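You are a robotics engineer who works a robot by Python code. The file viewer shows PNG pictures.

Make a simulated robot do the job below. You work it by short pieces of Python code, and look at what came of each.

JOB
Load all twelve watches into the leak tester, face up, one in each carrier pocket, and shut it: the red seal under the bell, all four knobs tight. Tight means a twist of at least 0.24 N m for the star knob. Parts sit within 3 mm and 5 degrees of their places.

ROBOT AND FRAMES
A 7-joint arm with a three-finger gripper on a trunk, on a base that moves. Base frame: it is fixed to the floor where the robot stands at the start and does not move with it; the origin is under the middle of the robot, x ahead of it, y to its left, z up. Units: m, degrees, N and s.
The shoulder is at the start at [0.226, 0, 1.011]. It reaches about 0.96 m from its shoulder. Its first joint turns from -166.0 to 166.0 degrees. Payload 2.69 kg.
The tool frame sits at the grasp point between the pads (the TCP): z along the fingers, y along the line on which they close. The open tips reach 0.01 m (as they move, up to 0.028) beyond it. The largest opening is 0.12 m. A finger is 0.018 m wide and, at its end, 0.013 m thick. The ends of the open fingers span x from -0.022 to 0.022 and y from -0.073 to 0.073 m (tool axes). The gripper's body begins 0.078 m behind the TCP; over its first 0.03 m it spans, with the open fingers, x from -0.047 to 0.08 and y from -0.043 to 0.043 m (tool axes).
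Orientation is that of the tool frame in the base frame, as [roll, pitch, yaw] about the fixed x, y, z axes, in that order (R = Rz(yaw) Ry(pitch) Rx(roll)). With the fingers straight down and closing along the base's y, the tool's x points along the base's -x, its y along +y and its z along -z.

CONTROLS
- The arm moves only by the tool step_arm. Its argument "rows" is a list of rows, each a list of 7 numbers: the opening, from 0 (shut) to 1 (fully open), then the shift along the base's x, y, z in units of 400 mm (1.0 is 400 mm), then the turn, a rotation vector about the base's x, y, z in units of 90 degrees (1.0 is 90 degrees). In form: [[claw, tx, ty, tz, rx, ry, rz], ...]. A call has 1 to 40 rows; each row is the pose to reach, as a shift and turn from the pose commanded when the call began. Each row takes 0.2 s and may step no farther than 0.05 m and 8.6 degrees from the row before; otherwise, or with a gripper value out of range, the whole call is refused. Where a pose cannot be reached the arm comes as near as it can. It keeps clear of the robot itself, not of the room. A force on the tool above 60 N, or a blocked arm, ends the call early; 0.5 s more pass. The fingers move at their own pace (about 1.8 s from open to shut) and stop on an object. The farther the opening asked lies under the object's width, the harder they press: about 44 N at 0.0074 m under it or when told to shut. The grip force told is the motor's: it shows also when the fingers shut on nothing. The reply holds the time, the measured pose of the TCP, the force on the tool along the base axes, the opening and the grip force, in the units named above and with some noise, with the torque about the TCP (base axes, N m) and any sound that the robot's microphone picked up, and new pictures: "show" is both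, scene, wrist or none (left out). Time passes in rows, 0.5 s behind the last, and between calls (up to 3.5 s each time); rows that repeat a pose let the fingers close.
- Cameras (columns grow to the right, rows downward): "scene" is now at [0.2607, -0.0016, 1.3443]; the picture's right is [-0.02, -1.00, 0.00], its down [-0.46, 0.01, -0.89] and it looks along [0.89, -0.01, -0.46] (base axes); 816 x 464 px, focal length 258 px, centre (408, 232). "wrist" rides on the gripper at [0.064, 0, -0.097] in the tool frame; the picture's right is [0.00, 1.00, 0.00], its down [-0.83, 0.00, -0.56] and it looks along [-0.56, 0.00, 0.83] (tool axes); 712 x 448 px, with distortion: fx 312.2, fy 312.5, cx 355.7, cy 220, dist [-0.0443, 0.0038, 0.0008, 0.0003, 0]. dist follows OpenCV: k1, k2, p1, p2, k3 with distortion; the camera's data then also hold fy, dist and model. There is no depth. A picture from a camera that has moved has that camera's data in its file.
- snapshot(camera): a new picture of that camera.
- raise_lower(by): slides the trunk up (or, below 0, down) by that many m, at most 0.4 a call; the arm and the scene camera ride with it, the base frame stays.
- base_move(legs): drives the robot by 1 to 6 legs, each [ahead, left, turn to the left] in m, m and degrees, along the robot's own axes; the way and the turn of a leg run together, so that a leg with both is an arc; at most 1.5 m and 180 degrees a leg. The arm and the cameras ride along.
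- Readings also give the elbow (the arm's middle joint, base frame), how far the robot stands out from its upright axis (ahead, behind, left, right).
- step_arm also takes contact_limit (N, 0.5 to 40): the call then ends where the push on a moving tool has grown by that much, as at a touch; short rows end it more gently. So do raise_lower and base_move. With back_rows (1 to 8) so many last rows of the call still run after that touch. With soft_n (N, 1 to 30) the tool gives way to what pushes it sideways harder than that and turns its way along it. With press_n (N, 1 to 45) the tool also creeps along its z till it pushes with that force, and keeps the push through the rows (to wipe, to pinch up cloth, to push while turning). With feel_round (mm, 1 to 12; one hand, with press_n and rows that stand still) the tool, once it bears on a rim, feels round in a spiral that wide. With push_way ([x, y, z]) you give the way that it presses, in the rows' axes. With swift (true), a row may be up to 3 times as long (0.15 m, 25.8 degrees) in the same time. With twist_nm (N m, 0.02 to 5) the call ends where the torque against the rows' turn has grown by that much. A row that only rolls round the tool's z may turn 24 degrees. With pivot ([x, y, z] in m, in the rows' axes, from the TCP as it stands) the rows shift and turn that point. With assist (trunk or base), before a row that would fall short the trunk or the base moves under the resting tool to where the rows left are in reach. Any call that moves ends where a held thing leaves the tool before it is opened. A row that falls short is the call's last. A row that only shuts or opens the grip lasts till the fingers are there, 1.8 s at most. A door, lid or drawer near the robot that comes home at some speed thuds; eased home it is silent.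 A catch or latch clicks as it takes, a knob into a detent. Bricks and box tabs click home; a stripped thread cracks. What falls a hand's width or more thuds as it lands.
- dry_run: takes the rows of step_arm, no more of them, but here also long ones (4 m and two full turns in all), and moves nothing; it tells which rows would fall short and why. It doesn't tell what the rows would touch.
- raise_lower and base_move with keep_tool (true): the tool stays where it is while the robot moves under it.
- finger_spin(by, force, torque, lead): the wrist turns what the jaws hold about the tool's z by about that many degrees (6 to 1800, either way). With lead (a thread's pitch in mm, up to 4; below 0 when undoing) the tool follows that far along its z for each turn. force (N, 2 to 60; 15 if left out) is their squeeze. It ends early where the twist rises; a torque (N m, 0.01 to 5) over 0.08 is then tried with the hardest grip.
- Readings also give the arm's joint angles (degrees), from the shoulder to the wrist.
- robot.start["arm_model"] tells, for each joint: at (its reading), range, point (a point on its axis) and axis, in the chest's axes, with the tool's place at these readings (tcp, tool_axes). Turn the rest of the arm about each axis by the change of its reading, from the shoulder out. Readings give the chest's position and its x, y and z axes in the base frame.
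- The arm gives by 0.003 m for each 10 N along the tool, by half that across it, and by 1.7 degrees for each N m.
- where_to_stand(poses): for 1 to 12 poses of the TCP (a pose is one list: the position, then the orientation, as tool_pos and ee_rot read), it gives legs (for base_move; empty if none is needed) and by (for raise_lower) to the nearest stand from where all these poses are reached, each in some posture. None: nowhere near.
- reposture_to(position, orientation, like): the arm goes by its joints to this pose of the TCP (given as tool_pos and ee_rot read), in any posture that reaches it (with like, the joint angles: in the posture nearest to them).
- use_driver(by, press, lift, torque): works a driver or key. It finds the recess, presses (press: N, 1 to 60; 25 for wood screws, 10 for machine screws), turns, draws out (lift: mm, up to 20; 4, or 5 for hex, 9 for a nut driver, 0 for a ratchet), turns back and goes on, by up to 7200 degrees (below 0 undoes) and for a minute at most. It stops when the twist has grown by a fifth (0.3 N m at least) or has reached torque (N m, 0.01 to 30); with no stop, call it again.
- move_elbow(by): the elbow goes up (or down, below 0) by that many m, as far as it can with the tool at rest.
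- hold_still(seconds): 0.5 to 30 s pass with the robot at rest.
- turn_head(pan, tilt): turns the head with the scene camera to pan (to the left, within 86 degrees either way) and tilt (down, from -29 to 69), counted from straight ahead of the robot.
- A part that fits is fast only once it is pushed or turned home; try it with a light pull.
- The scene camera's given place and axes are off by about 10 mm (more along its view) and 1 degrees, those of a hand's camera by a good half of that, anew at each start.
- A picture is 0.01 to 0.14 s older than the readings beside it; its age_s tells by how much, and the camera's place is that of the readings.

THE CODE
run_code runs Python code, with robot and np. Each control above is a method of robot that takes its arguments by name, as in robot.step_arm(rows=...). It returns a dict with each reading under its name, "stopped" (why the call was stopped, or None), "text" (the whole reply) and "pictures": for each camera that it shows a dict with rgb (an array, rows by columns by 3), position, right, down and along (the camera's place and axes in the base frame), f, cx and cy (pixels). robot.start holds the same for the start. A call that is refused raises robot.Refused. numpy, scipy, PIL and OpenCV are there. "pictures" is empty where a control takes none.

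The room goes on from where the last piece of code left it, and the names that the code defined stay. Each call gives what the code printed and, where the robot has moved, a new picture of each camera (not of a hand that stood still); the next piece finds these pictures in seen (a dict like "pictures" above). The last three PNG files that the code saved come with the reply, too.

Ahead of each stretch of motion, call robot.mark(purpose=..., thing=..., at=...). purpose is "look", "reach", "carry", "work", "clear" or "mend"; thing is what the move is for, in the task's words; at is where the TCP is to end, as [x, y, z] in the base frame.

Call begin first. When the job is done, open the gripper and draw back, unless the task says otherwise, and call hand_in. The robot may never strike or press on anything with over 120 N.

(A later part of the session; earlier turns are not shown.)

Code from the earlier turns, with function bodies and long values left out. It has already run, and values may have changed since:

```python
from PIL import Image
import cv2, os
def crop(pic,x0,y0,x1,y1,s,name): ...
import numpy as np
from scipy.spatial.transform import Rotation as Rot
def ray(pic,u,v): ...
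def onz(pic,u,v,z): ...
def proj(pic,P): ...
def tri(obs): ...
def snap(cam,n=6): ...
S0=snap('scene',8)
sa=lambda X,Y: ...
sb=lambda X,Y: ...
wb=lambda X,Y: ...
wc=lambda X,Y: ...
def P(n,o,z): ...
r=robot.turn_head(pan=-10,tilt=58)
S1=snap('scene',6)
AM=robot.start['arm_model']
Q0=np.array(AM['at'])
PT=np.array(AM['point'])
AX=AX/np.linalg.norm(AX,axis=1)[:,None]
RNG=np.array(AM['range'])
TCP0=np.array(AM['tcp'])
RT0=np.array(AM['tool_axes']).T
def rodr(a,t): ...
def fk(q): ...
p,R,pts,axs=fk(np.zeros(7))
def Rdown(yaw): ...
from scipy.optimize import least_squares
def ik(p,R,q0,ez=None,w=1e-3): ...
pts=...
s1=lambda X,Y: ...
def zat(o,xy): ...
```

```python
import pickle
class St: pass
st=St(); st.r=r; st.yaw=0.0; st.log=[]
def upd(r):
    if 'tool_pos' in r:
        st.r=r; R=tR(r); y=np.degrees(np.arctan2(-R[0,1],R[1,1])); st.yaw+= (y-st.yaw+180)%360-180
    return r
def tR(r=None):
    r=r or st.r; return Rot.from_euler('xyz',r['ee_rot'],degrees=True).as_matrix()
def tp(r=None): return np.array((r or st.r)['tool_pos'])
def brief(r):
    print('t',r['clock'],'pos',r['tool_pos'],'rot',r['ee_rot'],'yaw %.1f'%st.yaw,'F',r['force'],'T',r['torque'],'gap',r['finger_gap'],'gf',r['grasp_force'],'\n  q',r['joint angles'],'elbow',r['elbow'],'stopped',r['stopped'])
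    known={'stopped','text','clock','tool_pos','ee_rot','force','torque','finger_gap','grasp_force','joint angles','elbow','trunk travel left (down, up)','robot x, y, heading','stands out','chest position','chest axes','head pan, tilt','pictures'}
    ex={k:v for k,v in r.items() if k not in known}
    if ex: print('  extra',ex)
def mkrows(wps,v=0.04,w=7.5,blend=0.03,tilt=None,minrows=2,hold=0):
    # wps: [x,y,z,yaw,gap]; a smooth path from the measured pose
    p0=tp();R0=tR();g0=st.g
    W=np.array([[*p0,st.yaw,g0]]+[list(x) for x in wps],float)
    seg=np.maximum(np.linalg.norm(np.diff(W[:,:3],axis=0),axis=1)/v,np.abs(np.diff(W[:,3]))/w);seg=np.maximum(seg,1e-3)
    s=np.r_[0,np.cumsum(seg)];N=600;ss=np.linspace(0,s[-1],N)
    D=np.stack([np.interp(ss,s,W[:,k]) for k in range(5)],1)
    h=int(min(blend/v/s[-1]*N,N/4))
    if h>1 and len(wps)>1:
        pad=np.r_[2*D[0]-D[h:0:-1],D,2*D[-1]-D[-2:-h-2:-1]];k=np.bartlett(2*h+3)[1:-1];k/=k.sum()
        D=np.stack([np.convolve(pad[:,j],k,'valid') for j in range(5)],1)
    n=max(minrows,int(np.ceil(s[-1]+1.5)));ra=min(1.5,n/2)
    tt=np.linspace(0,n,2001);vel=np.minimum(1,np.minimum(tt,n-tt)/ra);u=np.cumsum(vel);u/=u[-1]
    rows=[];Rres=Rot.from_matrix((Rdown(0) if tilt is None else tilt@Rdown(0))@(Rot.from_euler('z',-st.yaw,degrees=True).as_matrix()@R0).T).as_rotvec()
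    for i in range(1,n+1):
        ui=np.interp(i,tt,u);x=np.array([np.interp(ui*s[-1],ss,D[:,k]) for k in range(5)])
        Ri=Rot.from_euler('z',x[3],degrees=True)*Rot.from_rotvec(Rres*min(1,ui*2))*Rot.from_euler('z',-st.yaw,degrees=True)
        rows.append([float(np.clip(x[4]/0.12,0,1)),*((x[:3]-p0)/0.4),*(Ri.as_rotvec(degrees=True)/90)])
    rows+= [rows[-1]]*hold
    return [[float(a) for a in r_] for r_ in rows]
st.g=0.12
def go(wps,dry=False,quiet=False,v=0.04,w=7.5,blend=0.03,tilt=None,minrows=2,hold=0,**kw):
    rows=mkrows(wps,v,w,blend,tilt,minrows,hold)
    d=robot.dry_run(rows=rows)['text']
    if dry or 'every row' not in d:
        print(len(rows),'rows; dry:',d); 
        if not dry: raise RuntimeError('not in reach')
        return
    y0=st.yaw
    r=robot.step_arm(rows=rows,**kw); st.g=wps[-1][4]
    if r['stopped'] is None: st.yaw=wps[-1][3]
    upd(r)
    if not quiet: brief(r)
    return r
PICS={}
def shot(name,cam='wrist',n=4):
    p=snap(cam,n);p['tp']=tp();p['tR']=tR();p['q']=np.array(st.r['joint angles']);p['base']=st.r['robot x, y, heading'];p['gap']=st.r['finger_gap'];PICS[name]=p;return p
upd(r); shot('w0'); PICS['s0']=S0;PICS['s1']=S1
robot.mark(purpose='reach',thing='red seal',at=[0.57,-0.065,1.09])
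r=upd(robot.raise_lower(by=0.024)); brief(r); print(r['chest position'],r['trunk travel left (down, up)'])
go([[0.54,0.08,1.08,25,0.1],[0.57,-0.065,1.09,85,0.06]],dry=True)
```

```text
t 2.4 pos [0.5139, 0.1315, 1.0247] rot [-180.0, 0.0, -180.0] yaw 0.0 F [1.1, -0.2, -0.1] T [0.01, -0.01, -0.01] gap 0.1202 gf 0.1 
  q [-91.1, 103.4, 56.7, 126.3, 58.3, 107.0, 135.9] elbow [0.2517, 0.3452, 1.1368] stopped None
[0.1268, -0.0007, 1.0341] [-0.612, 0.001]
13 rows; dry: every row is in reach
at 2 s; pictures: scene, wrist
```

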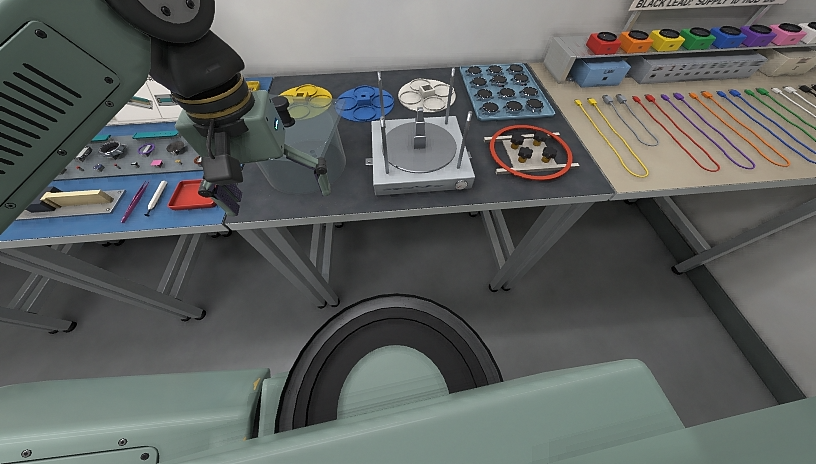

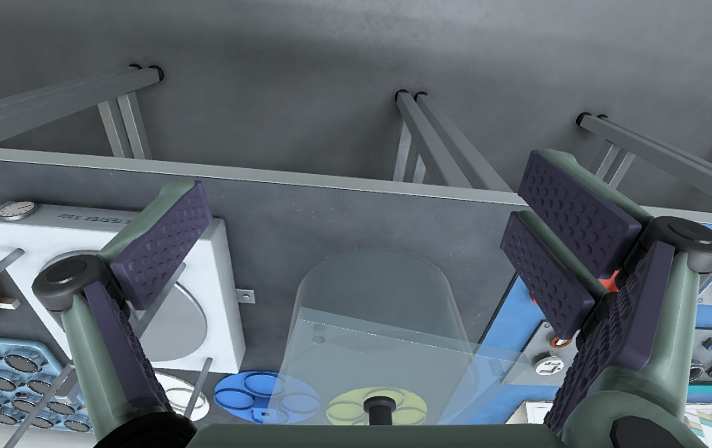

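```python
shot('w1');shot('s2','scene')
r=go([[0.54,0.08,1.08,25,0.12],[0.57,-0.065,1.09,85,0.12]])
shot('w2');shot('s3','scene')
```

```text
t 5.7 pos [0.5684, -0.0646, 1.088] rot [179.8, -0.1, -94.7] yaw 85.3 F [0.1, 0.0, 0.3] T [-0.01, 0.01, 0.02] gap 0.1202 gf 0.0 
  q [-57.6, 117.7, 59.0, 113.5, 51.1, 103.5, 26.2] elbow [0.4151, 0.2469, 1.2204] stopped None
  extra {"joints allow a turn about the tool's z of": [150.0, -200.0]}
at 6 s; pictures: scene, wrist
```

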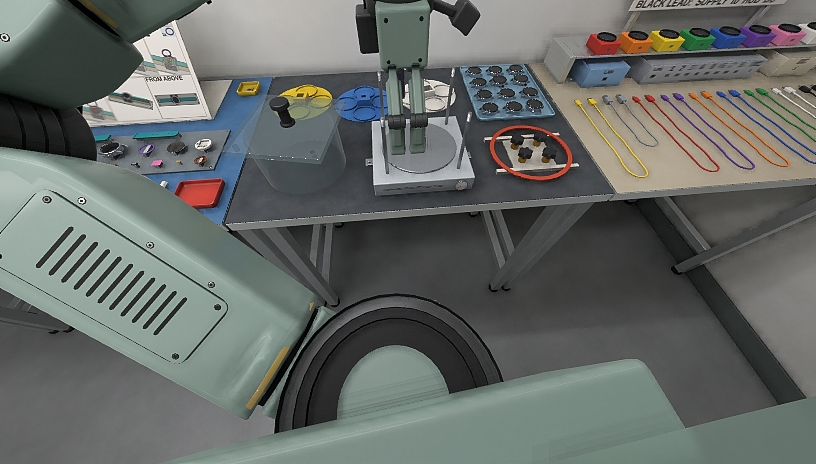

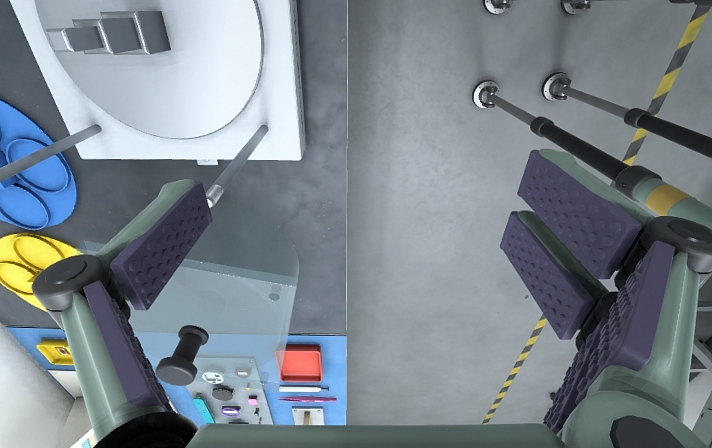

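```python
for uv in [(486,95),(556,86),(497,5),(575,5)]: P('foot',(PICS['w2'],*uv),0.0)
robot.mark(purpose='reach',thing='red seal',at=[0.82,-0.435,1.09])
r=upd(robot.base_move(legs=[[0.25,-0.37,0]])); brief(r); print(r['chest position'],r['robot x, y, heading'],r['chest axes'])
shot('w3');shot('s4','scene')
```

```text
foot [0.1042 0.1516 0.    ]
foot [-0.149   0.1354  0.    ]
foot [ 0.1064 -0.1274  0.    ]
foot [-0.1493 -0.1151  0.    ]
t 9.4 pos [0.8181, -0.4399, 1.0872] rot [179.9, 0.0, -95.2] yaw 84.8 F [0.1, -0.2, -0.7] T [0.01, 0.01, -0.02] gap 0.1202 gf 0.1 
  q [-57.8, 117.7, 58.9, 113.6, 51.1, 103.4, 26.4] elbow [0.6678, -0.1289, 1.217] stopped None
[0.3762, -0.3729, 1.0345] [0.2459, -0.3703, -0.6] [[1.0, -0.0055, -0.0002], [0.0055, 1.0, 0.0], [0.0002, 0.0, 1.0]]
at 9 s; pictures: scene, wrist
```

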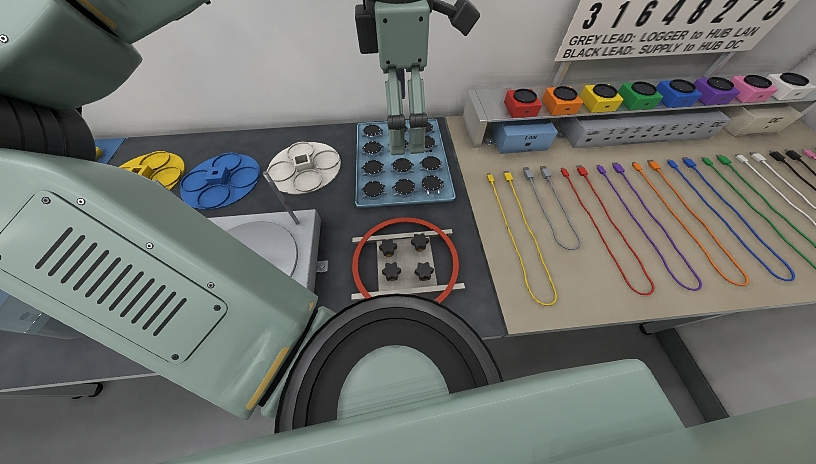

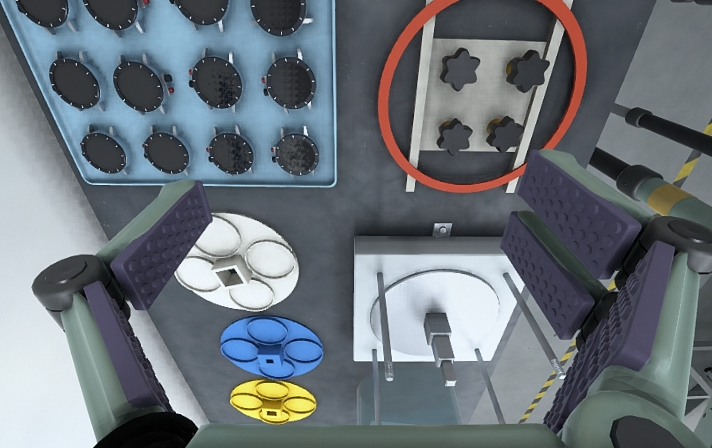

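```python
W=PICS['w3']
crop(W,0,0,356,200,4,'a.png')
crop(W,350,0,620,220,5,'b.png')
crop(W,160,200,590,430,3.5,'c.png')
print({a:b for a,b in W.items() if a!='rgb'})
for n in ['w0','w1','w2','w3']:
    p=PICS[n];R=p['tR'];print(n,R.T@(p['position']-p['tp']),R.T@p['right'],R.T@p['down'],R.T@p['along'])
```

```text
{'position': array([ 0.8129, -0.504 ,  1.185 ]), 'right': array([-0.9963,  0.0865,  0.0014]), 'down': array([0.0728, 0.8296, 0.5535]), 'along': array([ 0.0467,  0.5516, -0.8328]), 'f': 312.2, 'cx': 355.7, 'cy': 220.0, 'fy': 312.5, 'dist': array([-0.0443,  0.0038,  0.0008,  0.0003,  0.    ]), 'model': 'radial', 'age_s': 0.029, 'tp': array([ 0.8181, -0.4399,  1.0872]), 'tR': array([[-0.0906, -0.9959, -0.0017],
       [-0.9959,  0.0906,  0.0002],
       [ 0.    ,  0.0017, -1.    ]]), 'q': array([-57.8, 117.7,  58.9, 113.6,  51.1, 103.4,  26.4]), 'base': [0.2459, -0.3703, -0.6], 'gap': 0.1202}
w0 [ 0.064  -0.     -0.0961] [0.005  1.     0.0007] [-0.8316  0.0045 -0.5555] [-0.5555  0.0022  0.8316]
w1 [ 0.0654 -0.0005 -0.0951] [0.003  1.     0.0003] [-0.8313  0.0027 -0.5558] [-0.5558  0.0015  0.8313]
w2 [ 0.0642 -0.0003 -0.0956] [ 0.0044  0.9999 -0.0007] [-0.8307  0.0033 -0.5567] [-0.5567  0.0029  0.8307]
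w3 [ 0.0643 -0.0005 -0.0978] [0.0042 1.     0.0003] [-0.8328  0.0037 -0.5535] [-0.5536  0.002   0.8328]
at 9 s; pictures: a.png, b.png, c.png
```

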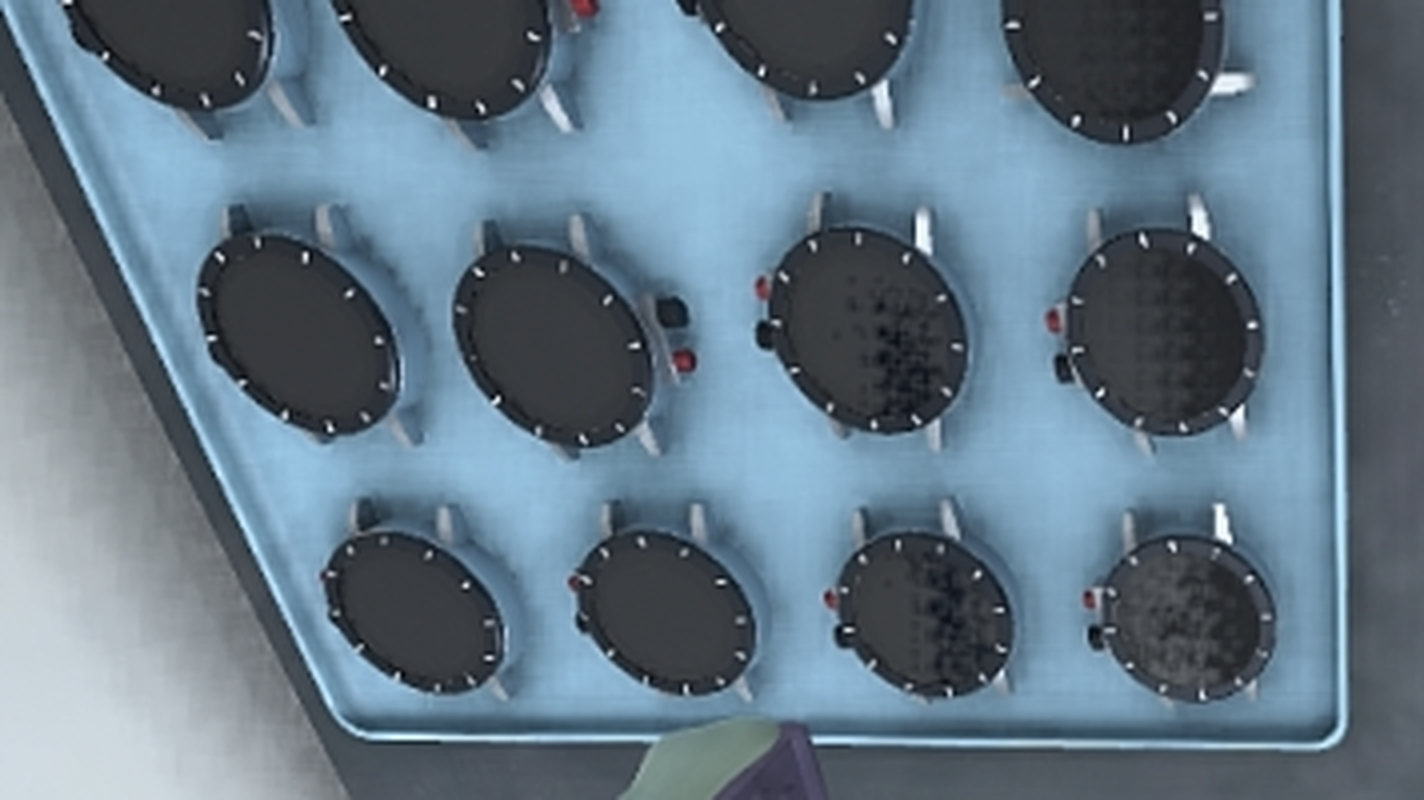

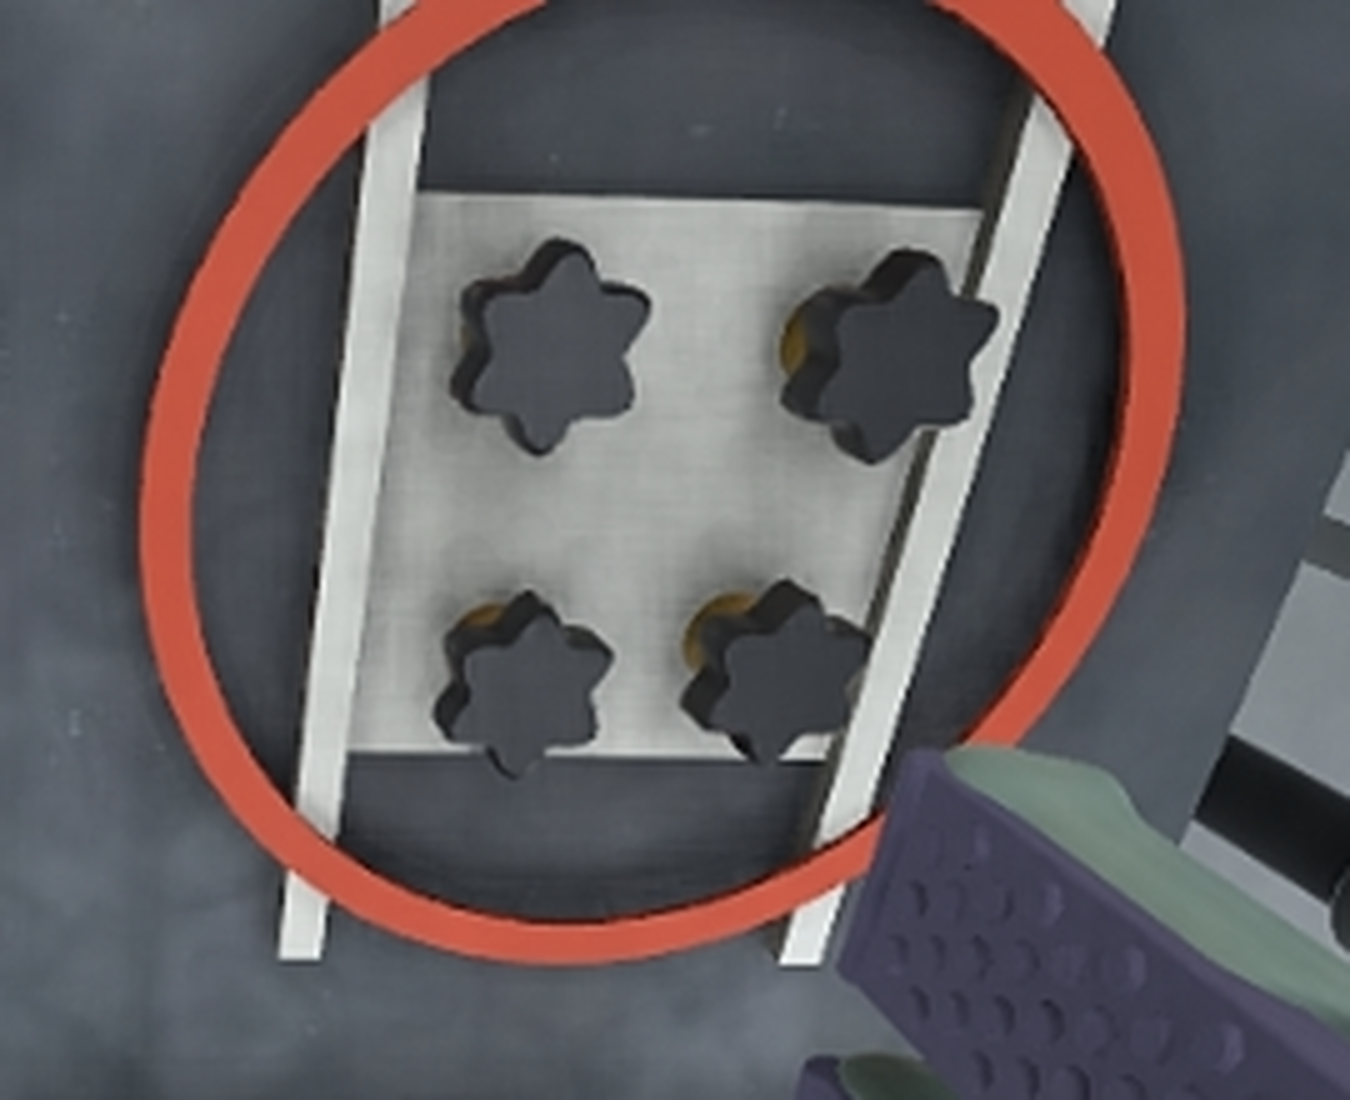

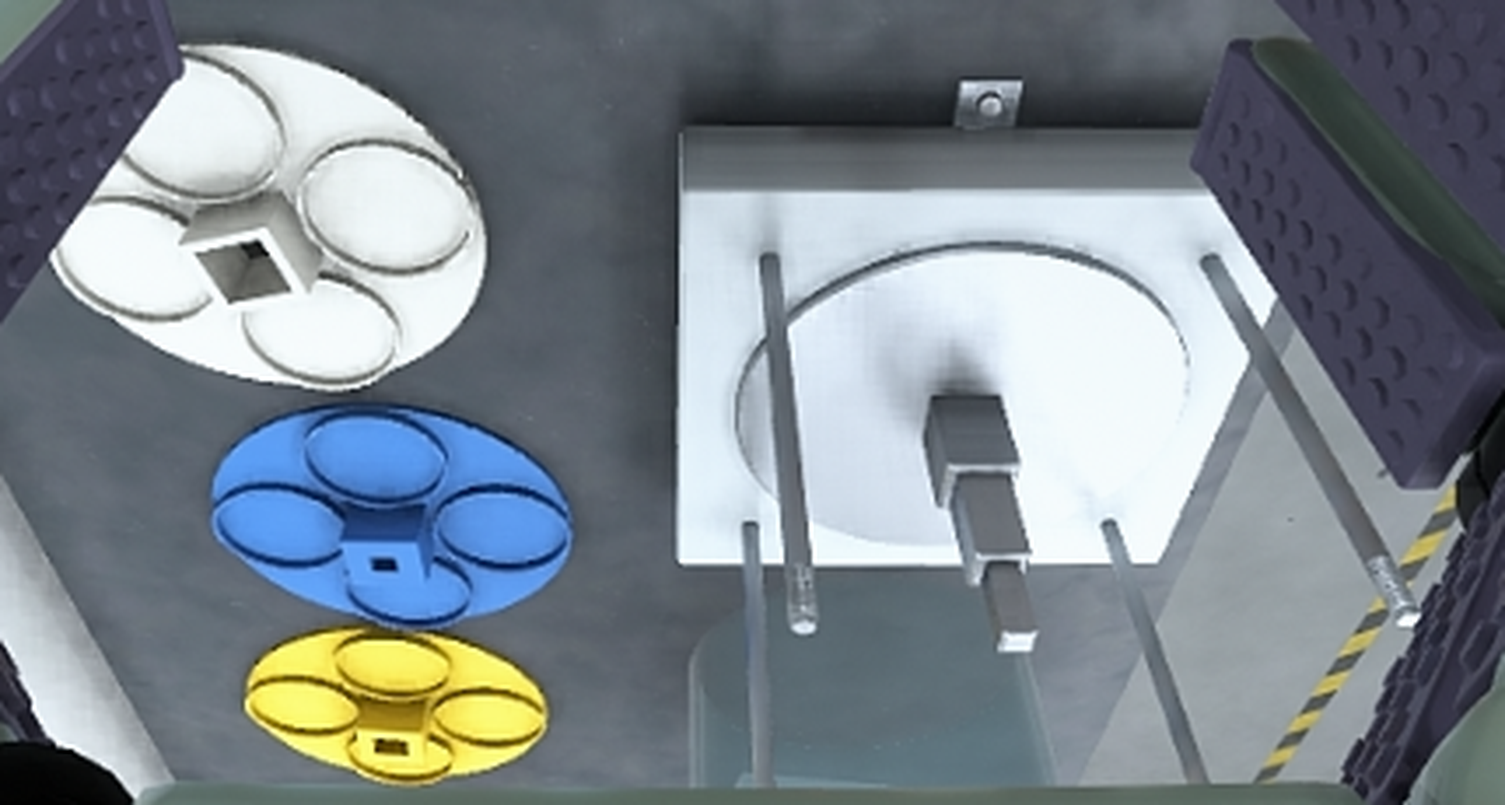

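```python
for i in range(5):
    p=robot.snapshot(camera='wrist')['pictures']['wrist'];print(p['position'],p['right'],p['along'],p['age_s'])
print(seen['wrist']['position'],seen['wrist']['right'],seen['wrist']['along'])
print(r['pictures'].keys()); print(r['text'])
print(os.listdir('.'))
```

```text
[ 0.8129 -0.504   1.185 ] [-0.9963  0.0865  0.0014] [ 0.0467  0.5516 -0.8328] 0.029
[ 0.8129 -0.504   1.185 ] [-0.9963  0.0865  0.0014] [ 0.0467  0.5516 -0.8328] 0.029
[ 0.8129 -0.504   1.185 ] [-0.9963  0.0865  0.0014] [ 0.0467  0.5516 -0.8328] 0.029
[ 0.8129 -0.504   1.185 ] [-0.9963  0.0865  0.0014] [ 0.0467  0.5516 -0.8328] 0.029
[ 0.8129 -0.504   1.185 ] [-0.9963  0.0865  0.0014] [ 0.0467  0.5516 -0.8328] 0.029
[ 0.8129 -0.504   1.185 ] [-0.9963  0.0865  0.0014] [ 0.0467  0.5516 -0.8328]
dict_keys(['scene'])
clock: 9.4
tool_pos: [0.8181, -0.4399, 1.0872]
ee_rot: [179.9, 0.0, -95.2]
force: [0.1, -0.2, -0.7]
torque: [0.01, 0.01, -0.02]
finger_gap: 0.1202
grasp_force: 0.1
joint angles: [-57.8, 117.7, 58.9, 113.6, 51.1, 103.4, 26.4]
elbow: [0.6678, -0.1289, 1.217]
trunk travel left (down, up): [-0.612, 0.001]
robot x, y, heading: [0.2459, -0.3703, -0.6]
stands out: [0.651, 0.306, 0.311, 0.306]
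chest position: [0.3762, -0.3729, 1.0345]
chest axes: [[1.0, -0.0055, -0.0002], [0.0055, 1.0, 0.0], [0.0002, 0.0, 1.0]]
head pan, tilt: [-9.9, 58.0]
['now.json', '.link', '.new', 'a.png', '.mark', 'c.png', '.shown', 'printed.txt', 'pics', 'b.png']
at 9 s; pictures: none, as the robot has not moved
```

```python
W=PICS['w2']
crop(W,90,160,240,320,7,'a.png'); crop(W,485,135,660,350,6,'b.png')
nom=dict(position=np.array([0.064,0,-0.096]),right=np.array([0.004,1,0.0003]),down=np.array([-0.8316,0.0036,-0.5554]),along=np.array([-0.5554,0.002,0.8316]),f=312.2,fy=312.5,cx=355.7,cy=220.,dist=W['dist'])
print(proj(nom,[[0.009,-.06,.01],[-0.009,-.06,.01],[.022,.06,.01],[.004,.06,.01],[-.004,.06,.01],[-.022,.06,.01]]))
```

```text
[[199.1865 185.3122]
 [210.8344 223.9499]
 [520.8022 154.5885]
 [507.6261 197.7843]
 [502.3399 214.8804]
 [491.5586 249.3485]]
at 9 s; pictures: a.png, b.png
```

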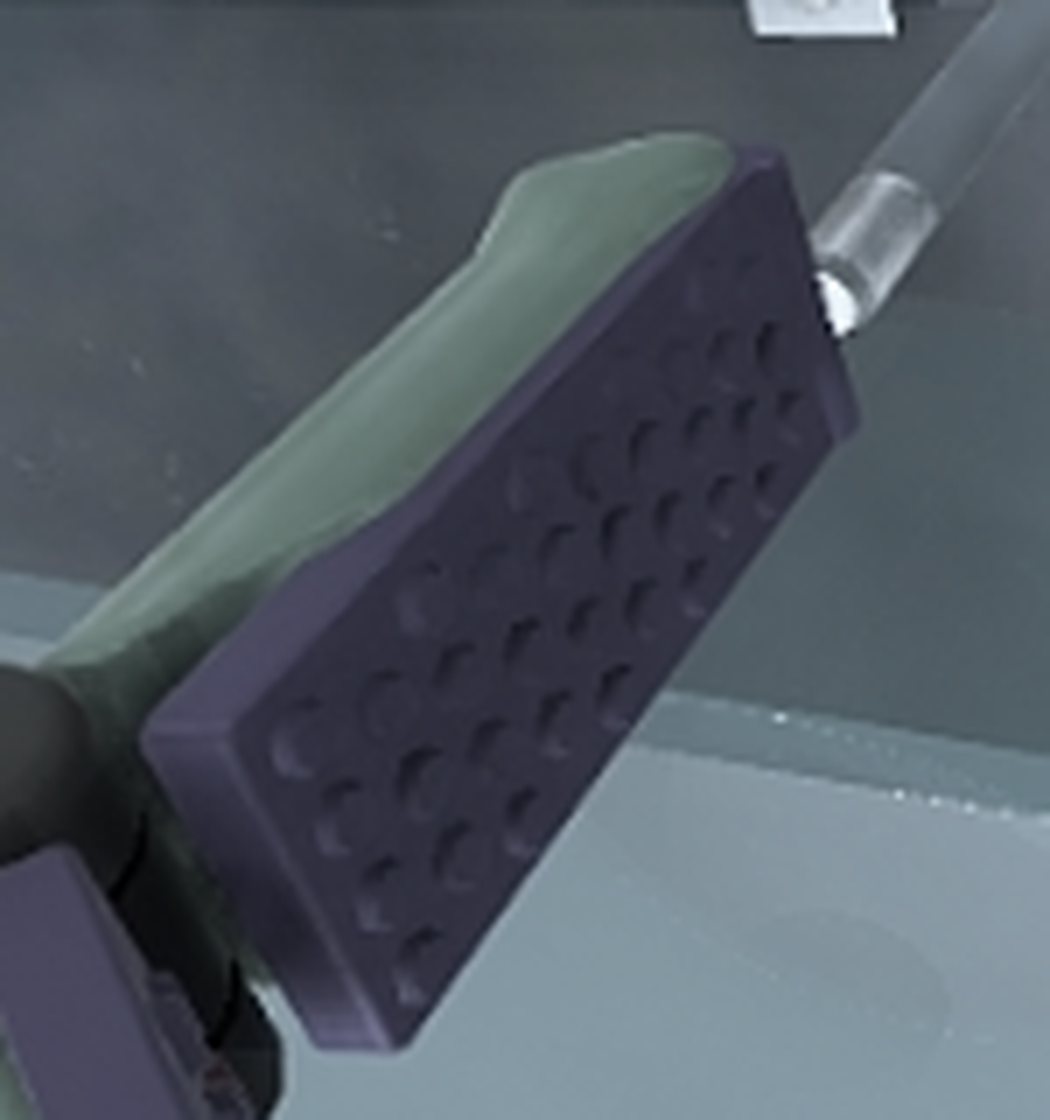

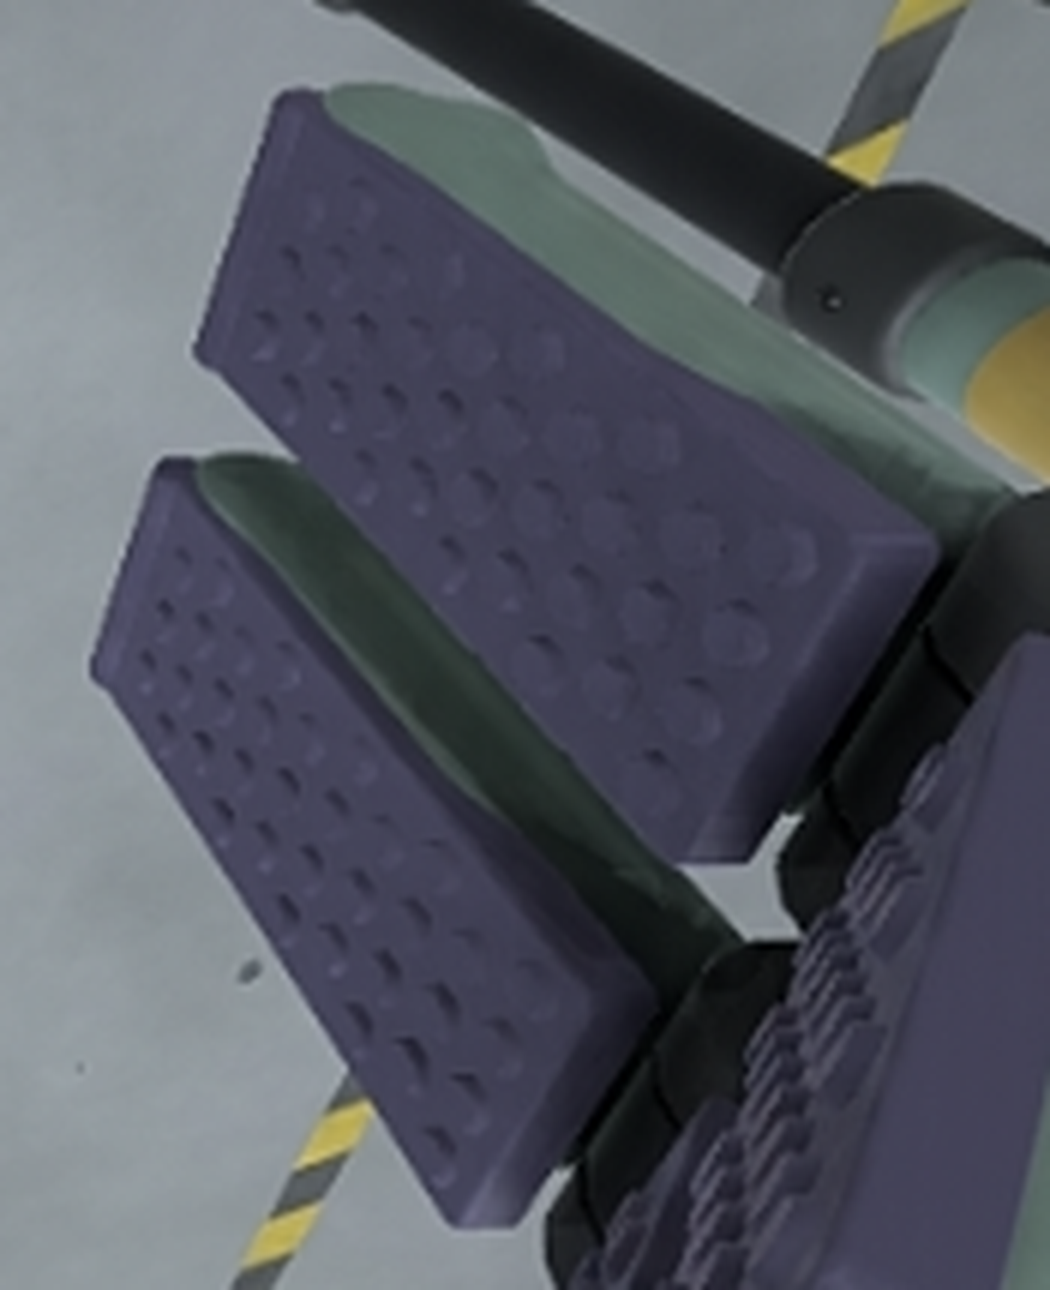

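```python
crop(PICS['w2'],0,0,330,230,4.5,'a.png')
crop(PICS['w2'],0,200,350,430,4,'b.png')
crop(PICS['w1'],0,190,460,448,3.2,'c.png')
```

```text
at 9 s; pictures: a.png, b.png, c.png
```

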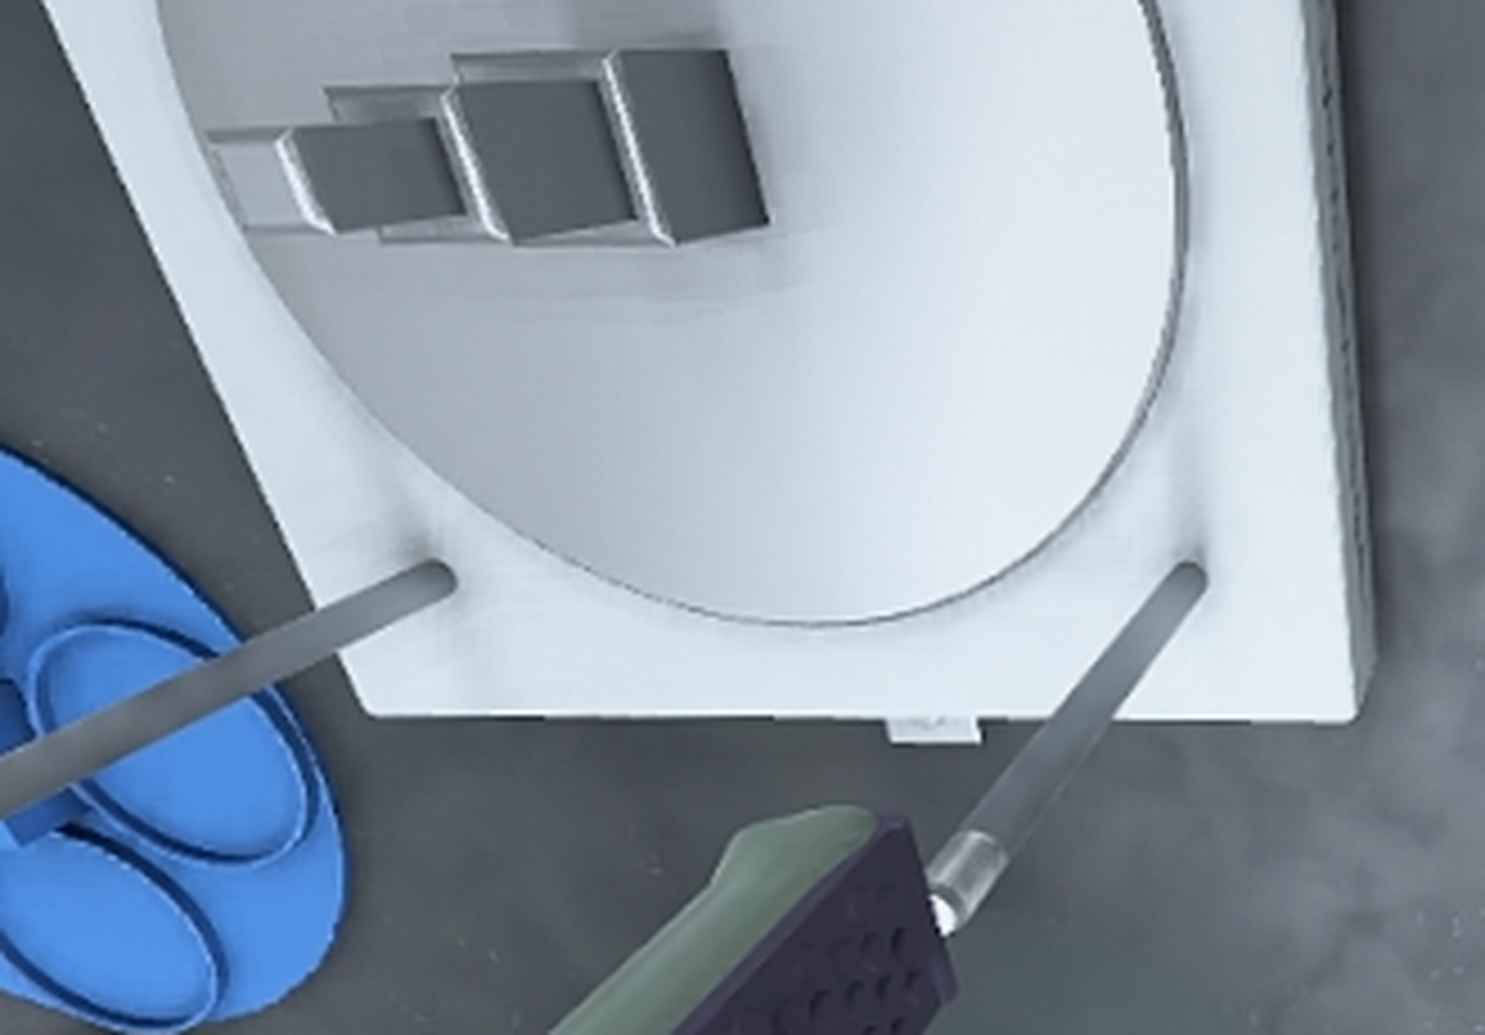

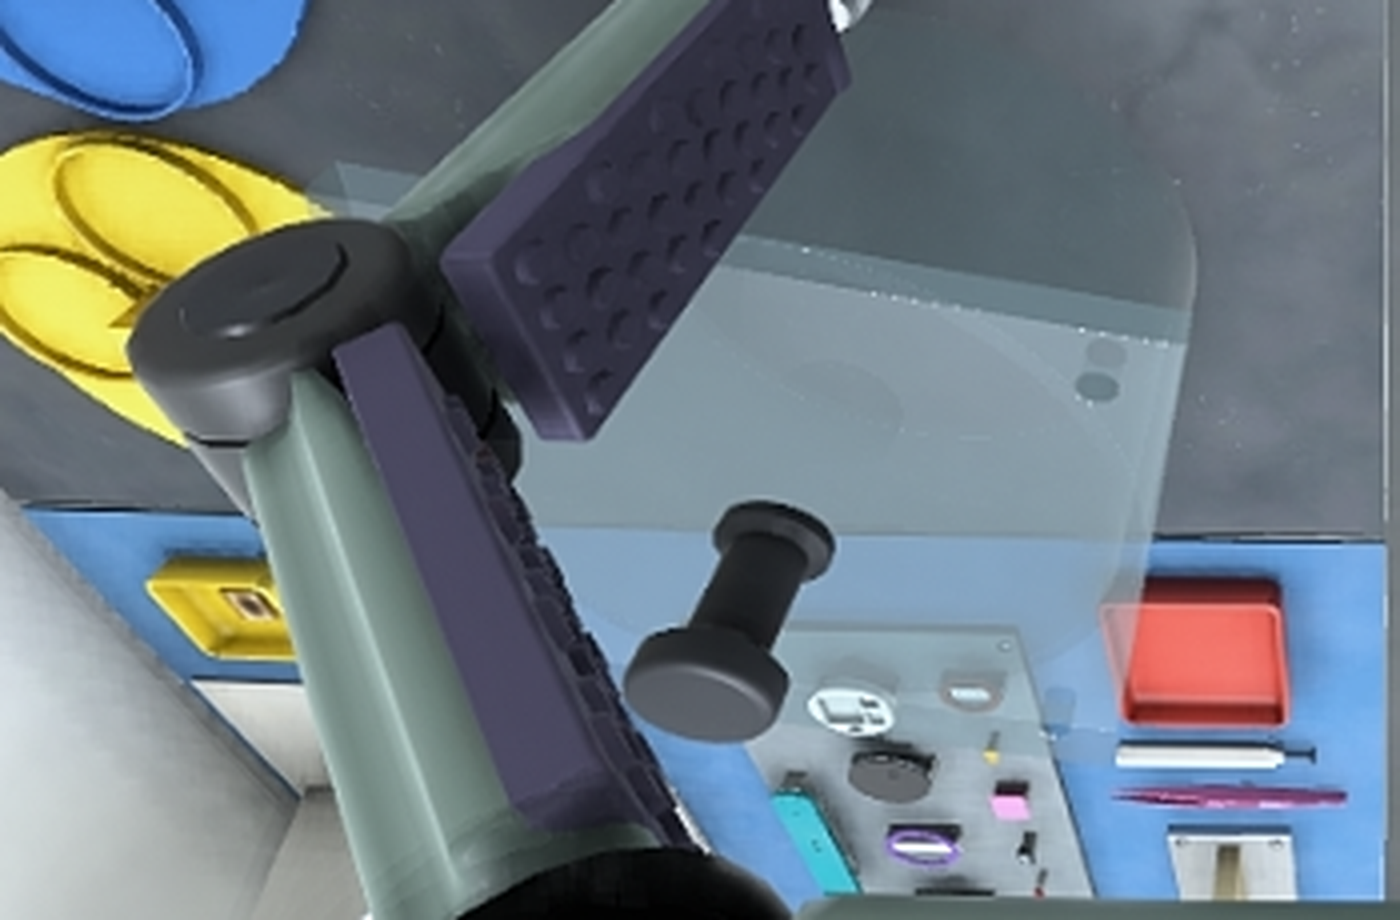

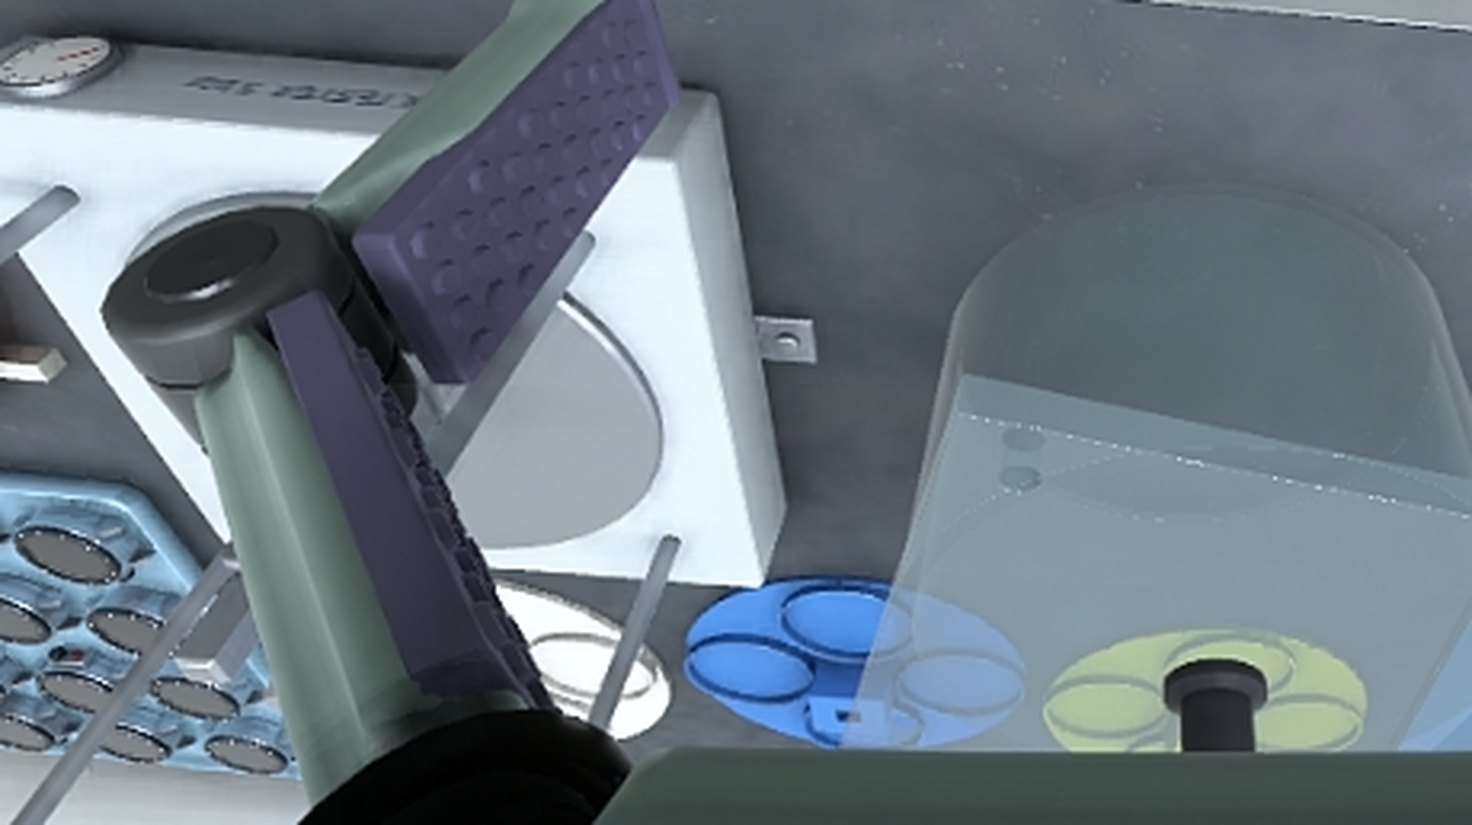

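```python
def camR(p): return np.stack([p['right'],p['down'],p['along']],1)
def orth(R): U,_,V=np.linalg.svd(R);return U@V
def corr(p,d,e=None):
    R=orth(camR(p));q=dict(p);pos=np.array(p['position'])+R@d[:3];R2=R@Rot.from_rotvec(d[3:6]).as_matrix()
    if e is not None: pos=pos+e[:3];R2=Rot.from_rotvec(e[3:6]).as_matrix()@R2
    q['position']=pos;q['right'],q['down'],q['along']=R2.T;return q
def Rz(a): a=np.radians(a);return np.array([[np.cos(a),-np.sin(a),0],[np.sin(a),np.cos(a),0],[0,0,1]])
T0=dict(cx=.746,cy=-.136,yaw=-4.7,zd=.881,zt=.84,a=.115,b=.085,zr=1.025,zp=.986,hd=.005,rd=.093,h1=.014,z1=.92,h2=.011,z2=.953,h3=.007)
def tpt(T,n):
    sg=dict(FL=(-1,1),FR=(-1,-1),BL=(1,1),BR=(1,-1),C=(0,0));k,c=n.split('_');s=sg[c]
    h,z=dict(deck=(T['a'],T['zd']),bot=(T['a'],T['zt']),rod=(T['b'],T['zd']),rtop=(T['b'],T['zr']),p1b=(T['h1'],T['zd']+T['hd']),p1t=(T['h1'],T['z1']),p2b=(T['h2'],T['z1']),p2t=(T['h2'],T['z2']),p3b=(T['h3'],T['z2']),p3t=(T['h3'],T['zp']))[k]
    return Rz(T['yaw'])@np.array([s[0]*h,s[1]*h,0])+[T['cx'],T['cy'],z]
OBS=[]
def clicks(name,x0,y0,s,d):
    for k,(X,Y) in d.items(): OBS.append((name,k,x0+X/s-.5,y0+Y/s-.5))
clicks('w2',0,0,4.5,dict(deck_BL=(366,717),deck_FL=(1356,722),rod_BL=(437,579),rod_FL=(1188,578),p1b_FR=(724,50),p1b_FL=(770,222),p1t_FR=(615,49),p1t_FL=(672,245),p2b_FR=(596,82),p2b_FL=(638,220),p2t_FR=(453,88),p2t_FL=(509,244),p3b_FR=(434,119),p3b_FL=(466,215),p3t_FR=(285,130),p3t_FL=(328,233),p3t_BR=(207,131),p3t_BL=(245,231)))
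clicks('w3',160,200,3.5,dict(deck_BR=(681,192),deck_BL=(677,564),deck_FL=(1159,564),bot_BR=(681,127),rod_BR=(769,261),rod_FR=(1210,263),rod_BL=(750,526),rod_FL=(1108,526),rtop_BR=(803,625),rtop_FR=(1408,618),p1b_BR=(931,396),p1b_FR=(999,396),p3t_C=(1017,641)))
clicks('w1',0,190,3.2,dict(deck_FL=(671,159),bot_FL=(717,90),deck_BL=(762,587),bot_BL=(787,508),rod_FR=(63,198),rod_FL=(583,243),rod_BL=(670,542),p3t_C=(198,673)))
clicks('w0',0,140,3,dict(deck_FL=(603,350),bot_FL=(649,277),deck_BL=(699,751),bot_BL=(723,672),rod_FL=(514,429),rod_BL=(606,712),p3t_C=(128,865)))
PADS=np.array([[0.009,-.06,.01],[-0.009,-.06,.01],[.022,.06,.01],[.004,.06,.01],[-.004,.06,.01],[-.022,.06,.01]])
PADUV=np.array([(201.7,181.2),(213,220.7),(531,149.8),(517,194.2),(511.3,211.3),(499.8,247.2)])-.5
keys=list(T0);names=['w0','w1','w2','w3']
def f(x,wp=1):
    d=x[:6];T=dict(zip(keys,x[6:6+len(keys)]));E=x[6+len(keys):].reshape(-1,6)
    C={n:corr(PICS[n],d,E[i]) for i,n in enumerate(names)}
    e=[(proj(C[n],tpt(T,k))[0]-[u,v])/0.4 for n,k,u,v in OBS]
    e.append(wp*(proj(corr(nom,d),PADS)-PADUV).ravel()/1.5)
    e+= [d[:3]/.005,d[3:]/.01,(E[:,:3]/.001).ravel(),(E[:,3:]/.002).ravel(),[(T['hd']-.005)/.001,(T['rd']-.093)/.001]]
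    return np.concatenate(e)
for wp in [0,1]:
    s=least_squares(f,np.r_[np.zeros(6),list(T0.values()),np.zeros(24)],args=(wp,),x_scale='jac',loss='soft_l1')
    print(s.x[:3]*1000,np.degrees(s.x[3:6]),{k:round(v,4) for k,v in zip(keys,s.x[6:])});print(s.x[6+len(keys):].reshape(-1,6)*1000, s.cost)
    print((proj(corr(nom,s.x[:6]),PADS)-PADUV).round(1).tolist())
print([(o[0],o[1],(s.fun[2*i:2*i+2]*.4).round(1).tolist()) for i,o in enumerate(OBS) if np.abs(s.fun[2*i:2*i+2]).max()>1.5])
DW=s.x[:6].copy();T1=dict(zip(keys,s.x[6:]))
```

```text
[-2.2792  1.1568  0.7718] [-0.1689  0.2574 -0.0937] {'cx': np.float64(0.7331), 'cy': np.float64(-0.1311), 'yaw': np.float64(-5.3741), 'zd': np.float64(0.8893), 'zt': np.float64(0.8503), 'a': np.float64(0.1148), 'b': np.float64(0.0821), 'zr': np.float64(1.0279), 'zp': np.float64(0.9886), 'hd': np.float64(0.0053), 'rd': np.float64(0.093), 'h1': np.float64(0.0139), 'z1': np.float64(0.928), 'h2': np.float64(0.0099), 'z2': np.float64(0.962), 'h3': np.float64(0.0057)}
[[-0.7197 -0.3366  0.2308  0.4346  0.0086  0.6861]
 [ 0.6859  0.2547 -0.324   2.2501 -0.4807  0.5765]
 [ 0.0939  0.1619  0.7681  0.1499 -1.0436 -1.2688]
 [-0.0752 -0.088  -0.6182 -0.6924 -0.9444  0.016 ]] 44.70870360149504
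[[1.2, 0.1], [1.2, -0.2], [-4.0, 1.2], [-3.9, 0.4], [-3.7, 0.5], [-3.6, -0.6]]
[-2.726   1.1192  2.7379] [-0.1633  0.2488 -0.0842] {'cx': np.float64(0.7335), 'cy': np.float64(-0.1307), 'yaw': np.float64(-5.3761), 'zd': np.float64(0.8881), 'zt': np.float64(0.8492), 'a': np.float64(0.1145), 'b': np.float64(0.0819), 'zr': np.float64(1.0265), 'zp': np.float64(0.9872), 'hd': np.float64(0.0053), 'rd': np.float64(0.093), 'h1': np.float64(0.0139), 'z1': np.float64(0.9267), 'h2': np.float64(0.0099), 'z2': np.float64(0.9607), 'h3': np.float64(0.0057)}
[[-0.6565 -0.1364  0.2595  0.5662 -0.1082  0.9264]
 [ 0.7262  0.4788 -0.2906  2.4331 -0.5356  0.7737]
 [ 0.2359 -0.3175  0.717  -0.1531 -1.2811 -1.513 ]
 [-0.2786  0.006  -0.6668 -0.6599 -0.836   0.2196]] 45.24278054632847
[[-0.1, -0.4], [0.2, -0.0], [0.3, 0.1], [-0.1, 0.1], [-0.2, 0.5], [-0.5, -0.1]]
[('w2', 'deck_BL', [-0.6, 0.3]), ('w2', 'p2t_FR', [-0.1, -0.7]), ('w2', 'p2t_FL', [-0.7, -0.3]), ('w2', 'p3b_FL', [0.1, -1.0]), ('w2', 'p3t_FR', [1.0, 0.2]), ('w2', 'p3t_BR', [-0.8, 0.6]), ('w2', 'p3t_BL', [0.0, 0.7]), ('w3', 'deck_BL', [0.1, 0.8]), ('w1', 'deck_FL', [-0.0, 1.5]), ('w1', 'deck_BL', [-0.1, 1.0]), ('w1', 'rod_FR', [-0.0, -0.6]), ('w1', 'rod_FL', [-0.2, -1.4]), ('w0', 'deck_FL', [-0.8, 1.6]), ('w0', 'deck_BL', [-0.3, 1.6]), ('w0', 'rod_FL', [0.1, -1.1]), ('w0', 'rod_BL', [0.8, -0.7])]
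at 9 s; pictures: none, as the robot has not moved
```

```python
from scipy.ndimage import map_coordinates, gaussian_filter
def C(n): return corr(PICS[n],DW) if isinstance(n,str) else corr(n,DW)
def circ(c,r,z,a0=0,a1=360,n=120):
    a=np.radians(np.linspace(a0,a1,n,endpoint=False));return np.stack([c[0]+r*np.cos(a),c[1]+r*np.sin(a),np.full(n,z)],1)
def chan(pic,kind):
    I=pic['rgb'].astype(float)
    if kind=='red': return I[...,0]-I[...,2]
    if kind=='R': return I[...,0]
    if kind=='blue': return I[...,2]-I[...,0]
    if kind=='yel': return I[...,1]-I[...,2]
    return I.mean(2)
def findedge(cam,img,Pa,Pb,k=4,pol=1,thr=4):
    # Pa on the curve, Pb a little to the side on which the image is (pol=1) brighter; tangent from neighbours
    a=proj(cam,Pa);b=proj(cam,Pb);t=np.gradient(a,axis=0);t/=np.linalg.norm(t,axis=1)[:,None]+1e-12
    n=np.stack([-t[:,1],t[:,0]],1);n*=np.sign(np.sum(n*(b-a),1))[:,None]
    s=np.arange(-k-1,k+1.01,.25);U=a[:,None,:]+s[None,:,None]*n[:,None,:]
    V=map_coordinates(img,[U[...,1],U[...,0]],order=3,mode='nearest')
    G=(V[:,4:]-V[:,:-4]);G=np.abs(G) if pol==0 else G*pol;sg=s[2:-2]
    i=np.argmax(G,1);ok=(i>0)&(i<len(sg)-1);i=np.clip(i,1,len(sg)-2);ix=np.arange(len(i))
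    g0,g1,g2=G[ix,i-1],G[ix,i],G[ix,i+1];off=sg[i]+.25*.5*(g0-g2)/np.minimum(g0-2*g1+g2,-1e-6)
    H,Wd=img.shape;ok&=(g1>thr)&(a[:,0]>3)&(a[:,0]<Wd-4)&(a[:,1]>3)&(a[:,1]<(H-27 if H==448 else H-4))
    return a+off[:,None]*n,n,ok
def fitcurves(x0,curves,ks=(6,3,2),prior=None,fs=.3,verbose=True):
    # curves: list of (cam, img, fn(x)->(Pa,Pb), pol, thr[, mask])
    x=np.array(x0,float)
    for k in ks:
        E=[]
        for c in curves:
            cam=c[0](x) if callable(c[0]) else c[0]
            e,n,ok=findedge(cam,c[1],*c[2](x),k=k,pol=c[3],thr=c[4])
            if len(c)>5 and c[5] is not None:
                ok&=c[5][np.clip(e[:,1].round().astype(int),0,c[5].shape[0]-1),np.clip(e[:,0].round().astype(int),0,c[5].shape[1]-1)]
            E.append((e,n,ok))
        def f(x):
            r=[np.sum((proj(c[0](x) if callable(c[0]) else c[0],c[2](x)[0])-e)*n,1)[ok] for c,(e,n,ok) in zip(curves,E)]
            return np.concatenate(r+([prior(x)*fs] if prior else []))
        s=least_squares(f,x,x_scale='jac',loss='cauchy',f_scale=fs);x=s.x
    if verbose: print('n',[int(o.sum()) for _,_,o in E],'med res %.2f'%np.median(np.abs(s.fun)))
    return x
def overlay(cam,curves,box,s,name,pts=None):
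    x0,y0,x1,y1=[int(b) for b in box];im=np.array(Image.fromarray(cam['rgb']).crop((x0,y0,x1,y1)).resize((int((x1-x0)*s),int((y1-y0)*s)),Image.LANCZOS))
    cols=[(0,255,0),(255,0,255),(0,255,255),(255,255,0),(255,128,0)]
    for i,c in enumerate(curves):
        for u,v in (proj(cam,c)+.5-[x0,y0])*s: 
            if abs(u)<1e4 and abs(v)<1e4: cv2.circle(im,(int(round(u)),int(round(v))),1,cols[i%5],-1)
    Image.fromarray(im).save(name)
c3=C('w3');I=chan(c3,'R')
for z in [0.86,0.865,0.87]:
    pts=np.array([onz(c3,350+X/5-.5,Y/5-.5,z) for X,Y in [(138,520),(560,966),(1186,330),(190,520),(560,922),(1128,330)]]);print(z,pts[:,:2].tolist())
    x=fitcurves([.70,-.428,.104,.093],[(c3,I,lambda x:(circ(x,x[2],z),circ(x,x[2]-.001,z)),1,20),(c3,I,lambda x:(circ(x,x[3],z),circ(x,x[3]+.001,z)),1,20)],ks=(10,6,3,2));print(z,x)
overlay(c3,[circ(x,x[2],z),circ(x,x[3],z)],(350,0,620,220),5,'a.png')
crop(PICS['s4'],330,200,490,320,8,'b.png')
```

```text
0.86 [[0.7993742512420787, -0.4243519369723217], [0.7042620478096983, -0.3142300010175778], [0.5956647806555737, -0.44579598863632824], [0.7889668986903002, -0.42350386374658155], [0.7054617528205674, -0.3260201066654519], [0.6072363461654767, -0.4464297923670826]]
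n [88, 96] med res 0.08
0.86 [ 0.6956 -0.418   0.1035  0.0932]
0.865 [[0.7996286454053706, -0.42554953386891675], [0.7059872392084868, -0.3171305028319936], [0.5990692997804444, -0.4466619787488612], [0.7893822301971674, -0.4247145750881259], [0.7071683922065781, -0.32873828850233255], [0.6104619247764267, -0.4472859814578602]]
n [88, 96] med res 0.08
0.865 [ 0.6975 -0.4193  0.1019  0.0918]
0.87 [[0.7998830395686625, -0.4267471307655118], [0.7077124306072753, -0.3200310046464095], [0.6024738189053152, -0.44752796886139423], [0.7897975617040345, -0.4259252864296702], [0.7088750315925889, -0.3314564703392133], [0.6136875033873765, -0.4481421705486378]]
n [88, 96] med res 0.08
0.87 [ 0.6994 -0.4206  0.1003  0.0903]
at 9 s; pictures: a.png, b.png
```

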